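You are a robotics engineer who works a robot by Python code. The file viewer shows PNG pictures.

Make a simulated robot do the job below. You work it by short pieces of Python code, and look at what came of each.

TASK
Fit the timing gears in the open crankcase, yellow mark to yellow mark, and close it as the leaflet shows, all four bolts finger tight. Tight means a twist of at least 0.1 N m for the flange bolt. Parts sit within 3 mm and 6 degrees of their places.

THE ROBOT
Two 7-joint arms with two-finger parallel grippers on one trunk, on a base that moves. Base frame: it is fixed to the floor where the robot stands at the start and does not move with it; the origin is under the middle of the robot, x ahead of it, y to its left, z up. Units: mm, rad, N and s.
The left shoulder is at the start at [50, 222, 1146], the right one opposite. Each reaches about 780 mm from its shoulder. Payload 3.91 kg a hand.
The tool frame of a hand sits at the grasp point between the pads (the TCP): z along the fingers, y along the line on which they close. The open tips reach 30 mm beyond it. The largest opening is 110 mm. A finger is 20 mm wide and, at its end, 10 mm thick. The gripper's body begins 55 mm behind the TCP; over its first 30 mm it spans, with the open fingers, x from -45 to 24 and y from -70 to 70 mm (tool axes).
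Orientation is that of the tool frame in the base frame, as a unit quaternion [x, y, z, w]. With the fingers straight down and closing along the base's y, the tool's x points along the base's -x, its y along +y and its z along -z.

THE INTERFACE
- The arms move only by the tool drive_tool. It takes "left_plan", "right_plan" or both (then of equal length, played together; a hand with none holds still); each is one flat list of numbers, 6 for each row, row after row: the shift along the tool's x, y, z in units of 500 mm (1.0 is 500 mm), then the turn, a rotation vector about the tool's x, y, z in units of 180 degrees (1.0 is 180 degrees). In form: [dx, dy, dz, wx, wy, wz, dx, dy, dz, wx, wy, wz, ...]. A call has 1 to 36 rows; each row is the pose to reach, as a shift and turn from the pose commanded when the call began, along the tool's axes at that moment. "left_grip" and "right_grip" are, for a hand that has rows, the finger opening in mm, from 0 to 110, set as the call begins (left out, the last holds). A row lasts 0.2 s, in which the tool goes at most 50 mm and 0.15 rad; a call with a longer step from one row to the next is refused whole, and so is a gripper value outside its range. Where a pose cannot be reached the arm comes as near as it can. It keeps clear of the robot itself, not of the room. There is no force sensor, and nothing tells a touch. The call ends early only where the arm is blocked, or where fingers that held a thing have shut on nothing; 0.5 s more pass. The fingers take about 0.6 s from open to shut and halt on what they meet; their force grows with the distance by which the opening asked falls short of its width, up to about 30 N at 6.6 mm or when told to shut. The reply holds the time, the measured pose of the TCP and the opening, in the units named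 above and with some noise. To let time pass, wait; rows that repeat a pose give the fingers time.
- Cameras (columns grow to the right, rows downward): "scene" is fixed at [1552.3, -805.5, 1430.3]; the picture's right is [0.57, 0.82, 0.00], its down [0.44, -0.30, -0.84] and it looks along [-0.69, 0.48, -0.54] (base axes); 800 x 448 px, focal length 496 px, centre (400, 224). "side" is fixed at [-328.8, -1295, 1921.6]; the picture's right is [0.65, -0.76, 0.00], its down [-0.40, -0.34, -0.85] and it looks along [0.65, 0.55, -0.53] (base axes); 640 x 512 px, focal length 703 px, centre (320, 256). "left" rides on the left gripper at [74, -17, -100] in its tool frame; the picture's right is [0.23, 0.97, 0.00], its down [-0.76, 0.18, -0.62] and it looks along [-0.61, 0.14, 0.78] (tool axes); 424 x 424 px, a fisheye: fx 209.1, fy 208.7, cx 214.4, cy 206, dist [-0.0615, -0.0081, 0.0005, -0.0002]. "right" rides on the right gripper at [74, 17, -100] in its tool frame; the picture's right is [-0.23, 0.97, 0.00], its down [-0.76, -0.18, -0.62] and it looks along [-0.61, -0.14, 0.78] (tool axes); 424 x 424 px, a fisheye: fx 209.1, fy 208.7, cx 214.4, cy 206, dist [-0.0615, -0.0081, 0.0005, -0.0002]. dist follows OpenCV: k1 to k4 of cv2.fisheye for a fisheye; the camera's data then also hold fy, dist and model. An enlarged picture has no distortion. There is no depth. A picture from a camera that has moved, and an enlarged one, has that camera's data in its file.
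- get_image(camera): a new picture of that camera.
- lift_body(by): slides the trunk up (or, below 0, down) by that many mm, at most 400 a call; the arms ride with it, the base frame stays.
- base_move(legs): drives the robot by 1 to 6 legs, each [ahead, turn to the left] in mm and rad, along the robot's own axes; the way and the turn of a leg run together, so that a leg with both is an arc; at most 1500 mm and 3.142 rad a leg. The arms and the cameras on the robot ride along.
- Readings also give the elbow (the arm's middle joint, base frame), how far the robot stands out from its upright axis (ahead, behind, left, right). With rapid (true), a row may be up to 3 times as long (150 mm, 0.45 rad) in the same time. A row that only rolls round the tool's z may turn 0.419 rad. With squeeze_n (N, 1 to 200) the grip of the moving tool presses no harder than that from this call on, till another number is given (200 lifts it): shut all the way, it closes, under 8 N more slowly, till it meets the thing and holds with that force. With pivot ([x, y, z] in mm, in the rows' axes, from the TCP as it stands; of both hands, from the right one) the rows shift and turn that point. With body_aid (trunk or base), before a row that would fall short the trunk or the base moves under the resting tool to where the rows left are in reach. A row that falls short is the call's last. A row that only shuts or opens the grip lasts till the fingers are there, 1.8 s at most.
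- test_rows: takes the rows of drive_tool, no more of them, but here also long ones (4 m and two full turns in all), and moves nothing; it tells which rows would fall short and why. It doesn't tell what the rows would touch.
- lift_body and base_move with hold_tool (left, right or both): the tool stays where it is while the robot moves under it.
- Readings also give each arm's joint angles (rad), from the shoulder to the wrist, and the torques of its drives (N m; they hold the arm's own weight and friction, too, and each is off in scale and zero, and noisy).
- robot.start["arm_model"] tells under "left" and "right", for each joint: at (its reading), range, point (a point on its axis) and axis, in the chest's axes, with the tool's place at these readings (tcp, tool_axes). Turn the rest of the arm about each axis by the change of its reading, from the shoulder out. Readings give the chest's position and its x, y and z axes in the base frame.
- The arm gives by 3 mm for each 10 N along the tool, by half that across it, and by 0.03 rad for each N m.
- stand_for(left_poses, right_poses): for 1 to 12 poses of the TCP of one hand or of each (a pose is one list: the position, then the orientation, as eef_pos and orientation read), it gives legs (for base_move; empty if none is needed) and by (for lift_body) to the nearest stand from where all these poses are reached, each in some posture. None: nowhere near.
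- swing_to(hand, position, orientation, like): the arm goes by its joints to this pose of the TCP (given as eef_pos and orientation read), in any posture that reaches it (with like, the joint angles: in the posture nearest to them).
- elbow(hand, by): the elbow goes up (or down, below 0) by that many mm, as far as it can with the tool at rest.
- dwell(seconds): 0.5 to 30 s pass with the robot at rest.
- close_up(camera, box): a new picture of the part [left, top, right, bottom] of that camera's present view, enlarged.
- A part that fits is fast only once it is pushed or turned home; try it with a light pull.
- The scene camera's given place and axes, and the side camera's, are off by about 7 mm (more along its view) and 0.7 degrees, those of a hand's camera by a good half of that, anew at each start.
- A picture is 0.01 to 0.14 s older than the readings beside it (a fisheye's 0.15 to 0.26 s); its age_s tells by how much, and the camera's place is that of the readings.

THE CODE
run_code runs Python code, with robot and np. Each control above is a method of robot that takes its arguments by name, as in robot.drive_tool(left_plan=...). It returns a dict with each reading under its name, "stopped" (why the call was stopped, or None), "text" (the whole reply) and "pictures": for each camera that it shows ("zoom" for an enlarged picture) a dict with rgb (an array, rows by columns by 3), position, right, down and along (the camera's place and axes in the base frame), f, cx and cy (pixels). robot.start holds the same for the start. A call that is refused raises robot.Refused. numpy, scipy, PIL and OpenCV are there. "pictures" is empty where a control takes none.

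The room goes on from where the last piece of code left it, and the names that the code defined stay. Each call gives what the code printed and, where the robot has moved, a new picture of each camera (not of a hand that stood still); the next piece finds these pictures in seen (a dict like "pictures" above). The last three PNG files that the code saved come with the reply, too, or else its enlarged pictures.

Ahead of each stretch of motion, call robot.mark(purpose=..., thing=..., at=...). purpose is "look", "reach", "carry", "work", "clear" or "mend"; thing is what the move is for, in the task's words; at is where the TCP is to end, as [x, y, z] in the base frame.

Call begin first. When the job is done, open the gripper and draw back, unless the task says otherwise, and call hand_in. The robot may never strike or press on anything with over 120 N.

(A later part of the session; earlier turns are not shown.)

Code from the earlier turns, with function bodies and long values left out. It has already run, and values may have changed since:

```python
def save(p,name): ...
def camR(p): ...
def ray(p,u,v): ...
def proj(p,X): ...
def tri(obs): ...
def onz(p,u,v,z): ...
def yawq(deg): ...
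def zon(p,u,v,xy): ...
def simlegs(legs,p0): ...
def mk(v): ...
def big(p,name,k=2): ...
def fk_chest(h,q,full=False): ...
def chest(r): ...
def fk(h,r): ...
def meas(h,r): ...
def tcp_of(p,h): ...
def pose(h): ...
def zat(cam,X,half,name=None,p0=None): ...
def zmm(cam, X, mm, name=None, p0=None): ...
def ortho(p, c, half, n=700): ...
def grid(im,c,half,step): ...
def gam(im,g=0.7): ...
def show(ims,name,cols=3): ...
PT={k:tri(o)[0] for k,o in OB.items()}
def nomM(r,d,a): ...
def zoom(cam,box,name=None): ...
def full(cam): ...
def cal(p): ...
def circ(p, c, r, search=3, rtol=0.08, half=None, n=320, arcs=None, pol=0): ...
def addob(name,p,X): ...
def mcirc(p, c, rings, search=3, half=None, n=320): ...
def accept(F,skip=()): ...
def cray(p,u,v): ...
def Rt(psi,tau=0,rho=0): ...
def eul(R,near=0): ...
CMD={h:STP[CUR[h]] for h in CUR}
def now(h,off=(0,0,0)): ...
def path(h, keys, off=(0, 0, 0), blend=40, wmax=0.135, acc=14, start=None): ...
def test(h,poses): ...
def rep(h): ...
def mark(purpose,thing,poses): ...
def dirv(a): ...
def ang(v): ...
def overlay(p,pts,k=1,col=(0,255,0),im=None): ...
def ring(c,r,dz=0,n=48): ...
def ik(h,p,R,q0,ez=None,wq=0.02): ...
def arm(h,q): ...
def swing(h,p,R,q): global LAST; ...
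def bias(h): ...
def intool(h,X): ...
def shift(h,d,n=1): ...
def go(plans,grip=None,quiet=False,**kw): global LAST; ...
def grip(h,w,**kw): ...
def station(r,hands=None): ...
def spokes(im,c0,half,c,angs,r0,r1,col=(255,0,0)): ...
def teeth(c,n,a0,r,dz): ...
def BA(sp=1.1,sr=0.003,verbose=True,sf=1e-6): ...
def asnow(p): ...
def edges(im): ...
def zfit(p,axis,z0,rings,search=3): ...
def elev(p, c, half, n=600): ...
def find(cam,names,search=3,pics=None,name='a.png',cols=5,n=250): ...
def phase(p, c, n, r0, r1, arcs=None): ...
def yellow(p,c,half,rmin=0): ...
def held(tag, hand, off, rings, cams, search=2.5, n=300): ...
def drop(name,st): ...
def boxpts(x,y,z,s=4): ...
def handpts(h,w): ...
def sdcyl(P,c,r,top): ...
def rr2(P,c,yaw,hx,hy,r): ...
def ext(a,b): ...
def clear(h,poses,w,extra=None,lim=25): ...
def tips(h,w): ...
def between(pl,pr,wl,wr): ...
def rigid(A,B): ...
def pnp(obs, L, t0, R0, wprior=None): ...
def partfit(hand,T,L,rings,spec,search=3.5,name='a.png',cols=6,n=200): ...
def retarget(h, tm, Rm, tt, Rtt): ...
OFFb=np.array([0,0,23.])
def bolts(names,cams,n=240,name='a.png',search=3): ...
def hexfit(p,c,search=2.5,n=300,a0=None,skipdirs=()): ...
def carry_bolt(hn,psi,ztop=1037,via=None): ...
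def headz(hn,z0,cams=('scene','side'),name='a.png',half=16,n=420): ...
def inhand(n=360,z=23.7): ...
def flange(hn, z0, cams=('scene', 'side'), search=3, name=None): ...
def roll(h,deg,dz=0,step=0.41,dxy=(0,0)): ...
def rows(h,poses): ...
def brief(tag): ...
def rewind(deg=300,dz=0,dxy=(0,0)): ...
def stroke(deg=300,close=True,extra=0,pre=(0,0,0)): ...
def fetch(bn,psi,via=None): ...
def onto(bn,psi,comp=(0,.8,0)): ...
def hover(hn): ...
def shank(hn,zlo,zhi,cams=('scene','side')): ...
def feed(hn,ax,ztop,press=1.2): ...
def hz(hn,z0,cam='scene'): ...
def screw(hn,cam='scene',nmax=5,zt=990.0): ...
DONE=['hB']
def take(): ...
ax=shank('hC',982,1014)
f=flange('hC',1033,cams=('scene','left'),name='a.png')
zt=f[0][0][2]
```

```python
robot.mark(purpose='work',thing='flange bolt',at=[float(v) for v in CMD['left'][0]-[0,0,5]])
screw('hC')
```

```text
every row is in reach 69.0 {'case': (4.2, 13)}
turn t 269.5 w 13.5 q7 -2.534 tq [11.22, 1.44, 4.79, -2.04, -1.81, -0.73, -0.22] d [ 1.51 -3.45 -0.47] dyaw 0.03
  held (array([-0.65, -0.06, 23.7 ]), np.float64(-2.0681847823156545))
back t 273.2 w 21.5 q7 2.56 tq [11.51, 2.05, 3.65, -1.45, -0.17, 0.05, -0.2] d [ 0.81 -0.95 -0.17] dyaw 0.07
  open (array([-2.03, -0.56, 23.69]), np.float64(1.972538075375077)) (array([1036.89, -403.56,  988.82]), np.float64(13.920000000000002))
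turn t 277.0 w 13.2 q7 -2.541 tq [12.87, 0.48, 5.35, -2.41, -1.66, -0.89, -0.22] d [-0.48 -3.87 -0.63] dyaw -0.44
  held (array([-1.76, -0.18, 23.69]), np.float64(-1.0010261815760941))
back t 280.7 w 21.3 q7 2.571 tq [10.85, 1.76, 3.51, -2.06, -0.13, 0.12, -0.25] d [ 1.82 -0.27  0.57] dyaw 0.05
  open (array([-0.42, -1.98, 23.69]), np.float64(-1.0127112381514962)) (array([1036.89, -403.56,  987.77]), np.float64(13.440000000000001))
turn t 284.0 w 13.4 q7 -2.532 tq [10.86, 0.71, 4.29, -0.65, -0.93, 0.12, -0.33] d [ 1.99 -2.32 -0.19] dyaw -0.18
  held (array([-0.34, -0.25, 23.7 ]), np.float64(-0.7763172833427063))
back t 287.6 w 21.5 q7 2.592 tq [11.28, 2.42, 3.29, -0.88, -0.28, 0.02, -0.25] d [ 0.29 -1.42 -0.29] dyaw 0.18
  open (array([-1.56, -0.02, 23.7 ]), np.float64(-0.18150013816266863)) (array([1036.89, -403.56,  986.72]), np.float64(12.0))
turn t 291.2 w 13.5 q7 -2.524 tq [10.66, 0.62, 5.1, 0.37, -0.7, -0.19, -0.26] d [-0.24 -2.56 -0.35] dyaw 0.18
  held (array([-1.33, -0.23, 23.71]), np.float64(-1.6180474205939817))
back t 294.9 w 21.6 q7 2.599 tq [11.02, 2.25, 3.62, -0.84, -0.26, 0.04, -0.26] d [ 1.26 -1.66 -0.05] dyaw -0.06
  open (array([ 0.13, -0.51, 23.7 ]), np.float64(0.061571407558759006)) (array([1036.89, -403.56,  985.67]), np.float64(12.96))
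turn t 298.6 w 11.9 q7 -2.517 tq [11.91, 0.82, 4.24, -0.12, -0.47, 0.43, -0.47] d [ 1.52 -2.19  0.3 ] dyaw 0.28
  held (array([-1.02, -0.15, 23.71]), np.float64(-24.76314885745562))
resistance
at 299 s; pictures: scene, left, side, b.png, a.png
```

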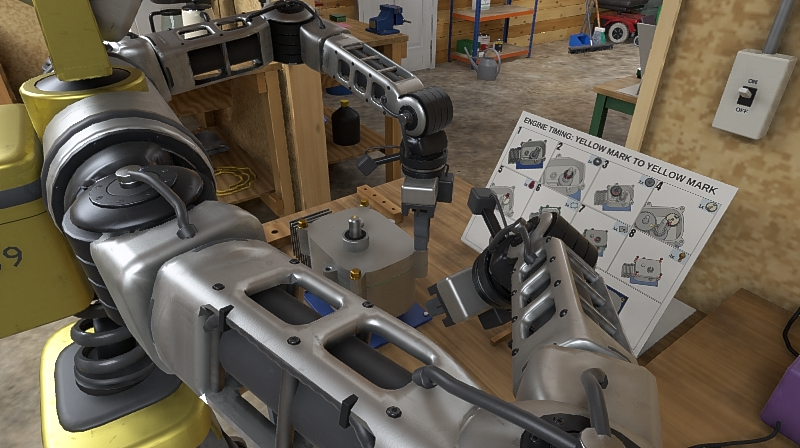

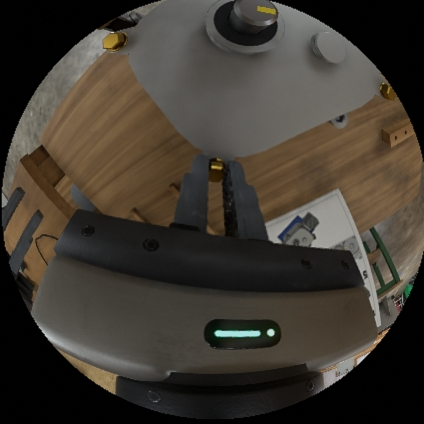

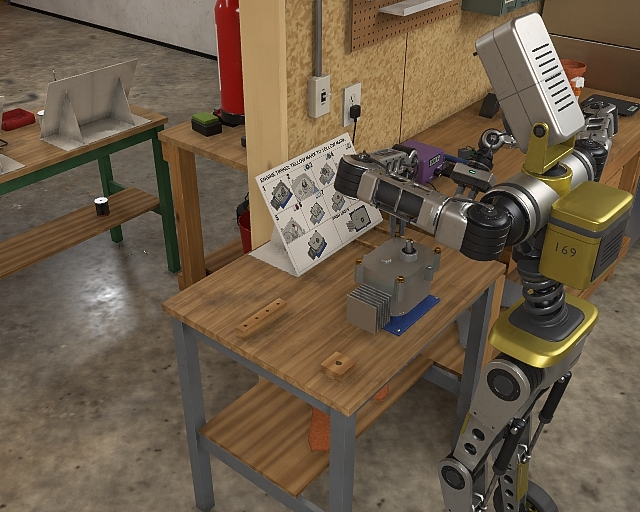

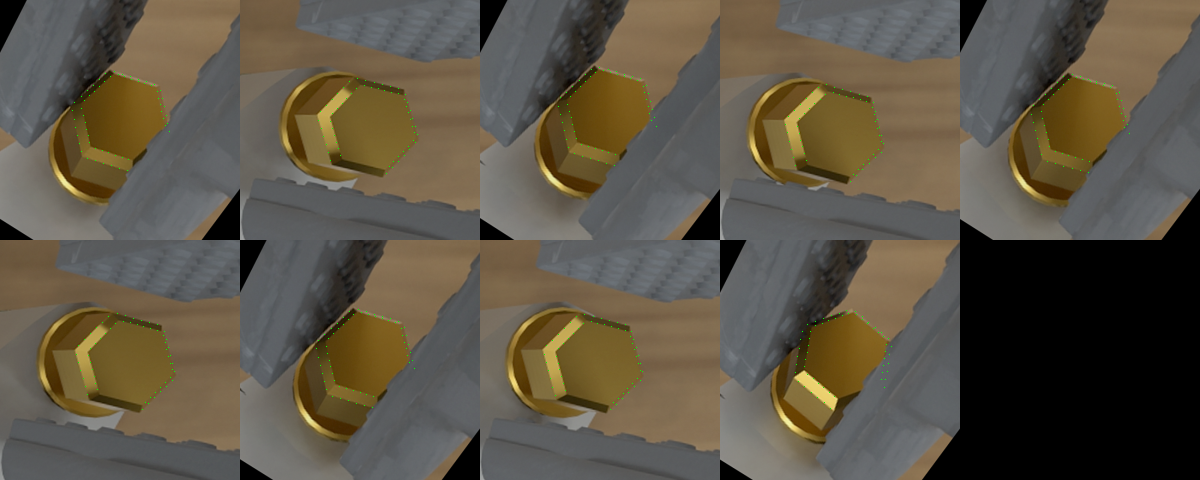

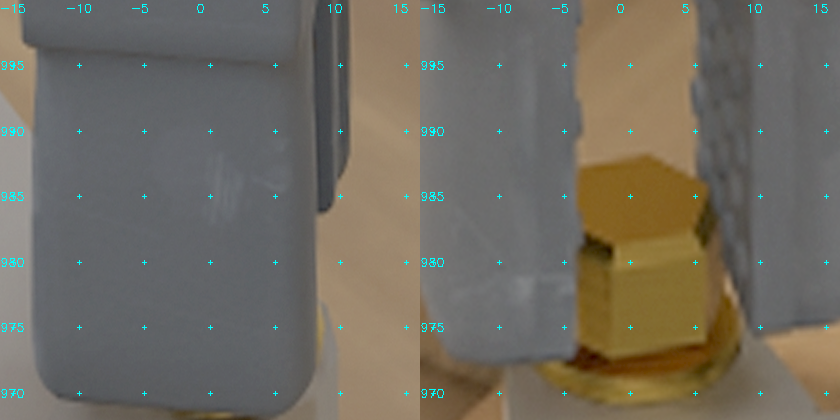

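```python
n0=now('left',OFFb)
pl=path('left',[(n0+[0,0,50,0,0,0],22,18),(n0+[-25,0,150,0,0,0],38)],OFFb,acc=10)
t=test('left',pl); cl=clear('left',pl,45,None,80); b=between(pl,[CMD['right']],45,22).min(); print(len(pl),t,cl,b, clear('left',pl[-1:],45,None,200), clear('right',[CMD['right']],22,None,200))
assert 'every' in t and b>30 and all(v[0]>15 or v[1]<=1 for v in cl.values())
mark('clear','flange bolt',pl)
go({'left':[CMD['left']]+pl},{'left':45})
DONE.append('hC')
ims=[]
for hn in ('hA','hB','hC','hD'):
    for cam in ('scene','side'):
        r=hz(hn,985,cam); print(hn,cam,r[0],round(r[1],1))
for cam in ('scene','side'):
    for hn in ('hA','hB','hC','hD'):
        X=np.r_[PT[hn][:2],979]; ims.append(elev(zmm(cam,X,22),X,16,300))
show(ims,'a.png',4)
Xc=np.r_[np.mean([PT[h][:2] for h in ('hA','hB','hC','hD')],0),950]
big(gam(zmm('scene',Xc,130)['rgb']),'b.png',1.2); big(gam(zmm('side',Xc,150)['rgb']),'c.png',1.3)
```

```text
8 every row is in reach {'crank': (77.6, 0), 'case': (11.3, 0)} 93.0 {'crank': (126.1, 0), 'case': (147.0, 0), 'heads': (170.1, 0)} {'table': (181.0, 0), 'case': (135.6, 0), 'heads': (135.5, 0)}
left t 301.1 cmd [1010.38 -403.01 1160.3    45.      0.     -0.  ] 
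  meas-cmd [-0.28 -3.29 -0.  ] [ 0.26 -0.02 -0.23] fk-cmd [-0.43 -3.55  0.57] [ 0.33 -0.21 -0.22] w 44.9 
  q [1.941, 0.257, -1.653, 1.571, -1.218, 1.581, -2.597] tq [10.53, 1.32, 4.89, -0.39, -0.29, -0.1, -0.15] elbow [736.1, -494.0, 1343.6] chest [1002.0, -825.8, 1235.1]
hA scene [ 869.49 -533.9   985.  ] 48.0
hA side [ 869.43 -533.94  984.8 ] 47.5
hB scene [ 865.87 -408.65  984.86] 14.0
hB side [ 865.69 -408.83  984.81] 13.0
hC scene [1036.88 -403.57  984.79] 51.0
hC side [1036.78 -403.75  984.66] 52.0
hD scene [1040.52 -528.73  984.8 ] 36.5
hD side [1040.53 -528.92  984.69] 36.0
at 301 s; pictures: scene, left, side, a.png, b.png, c.png
```

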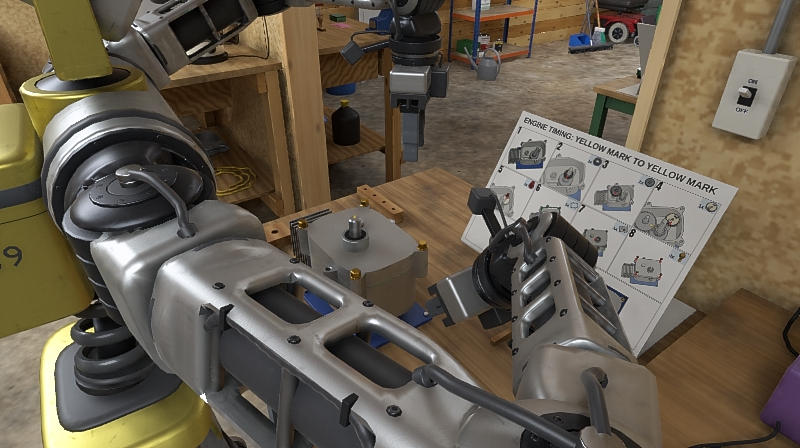

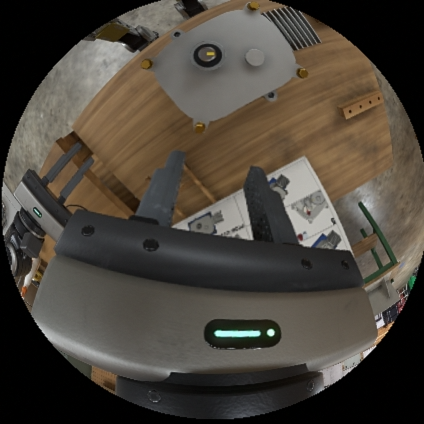

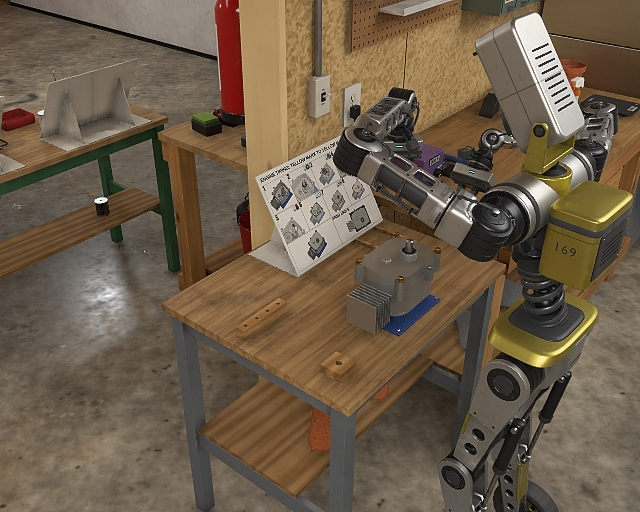

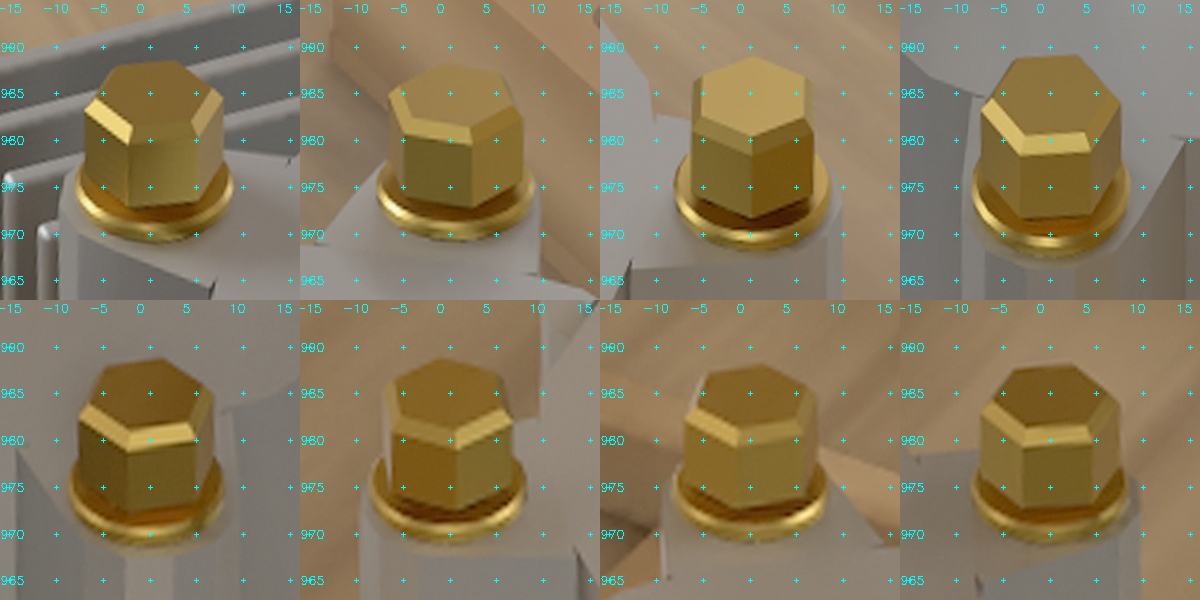

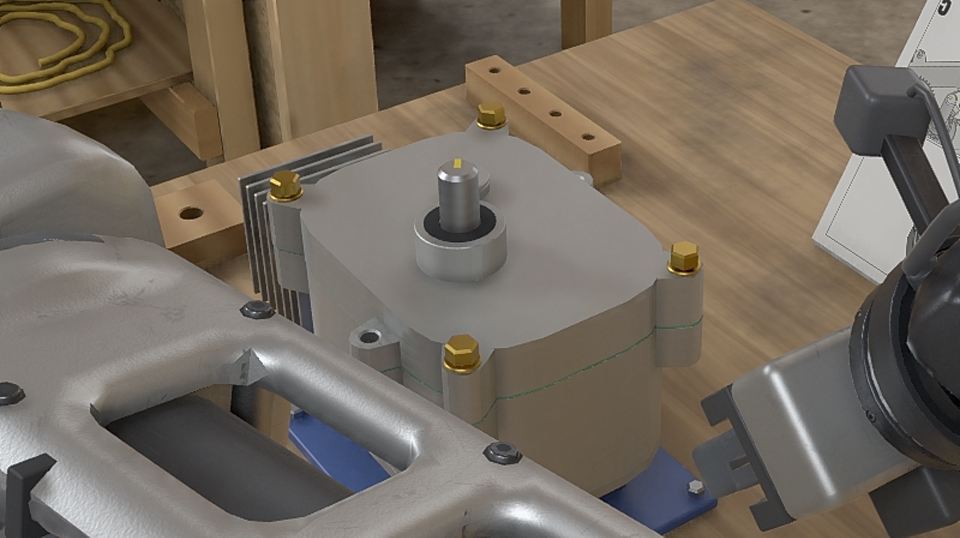

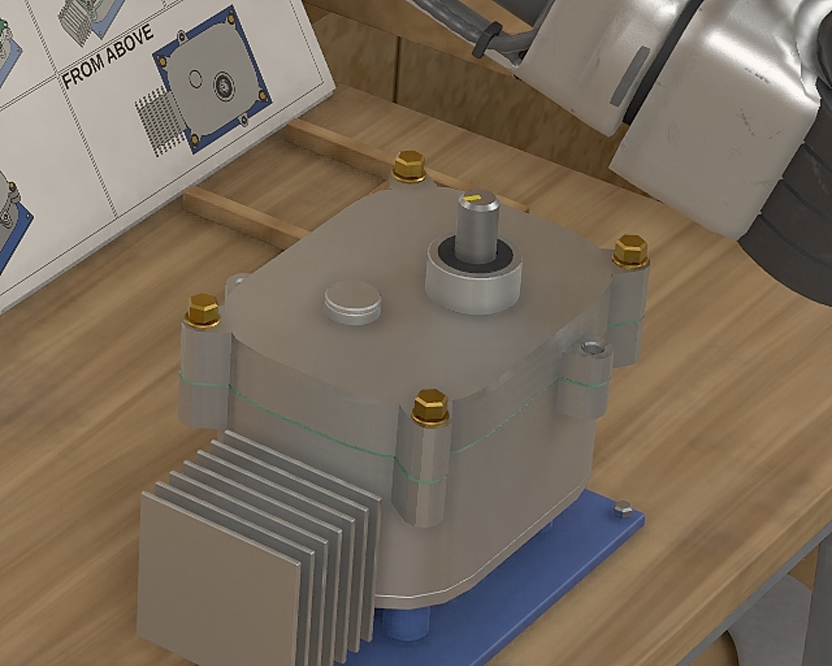

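Request:
hand_in()

```text
Handed in.
```

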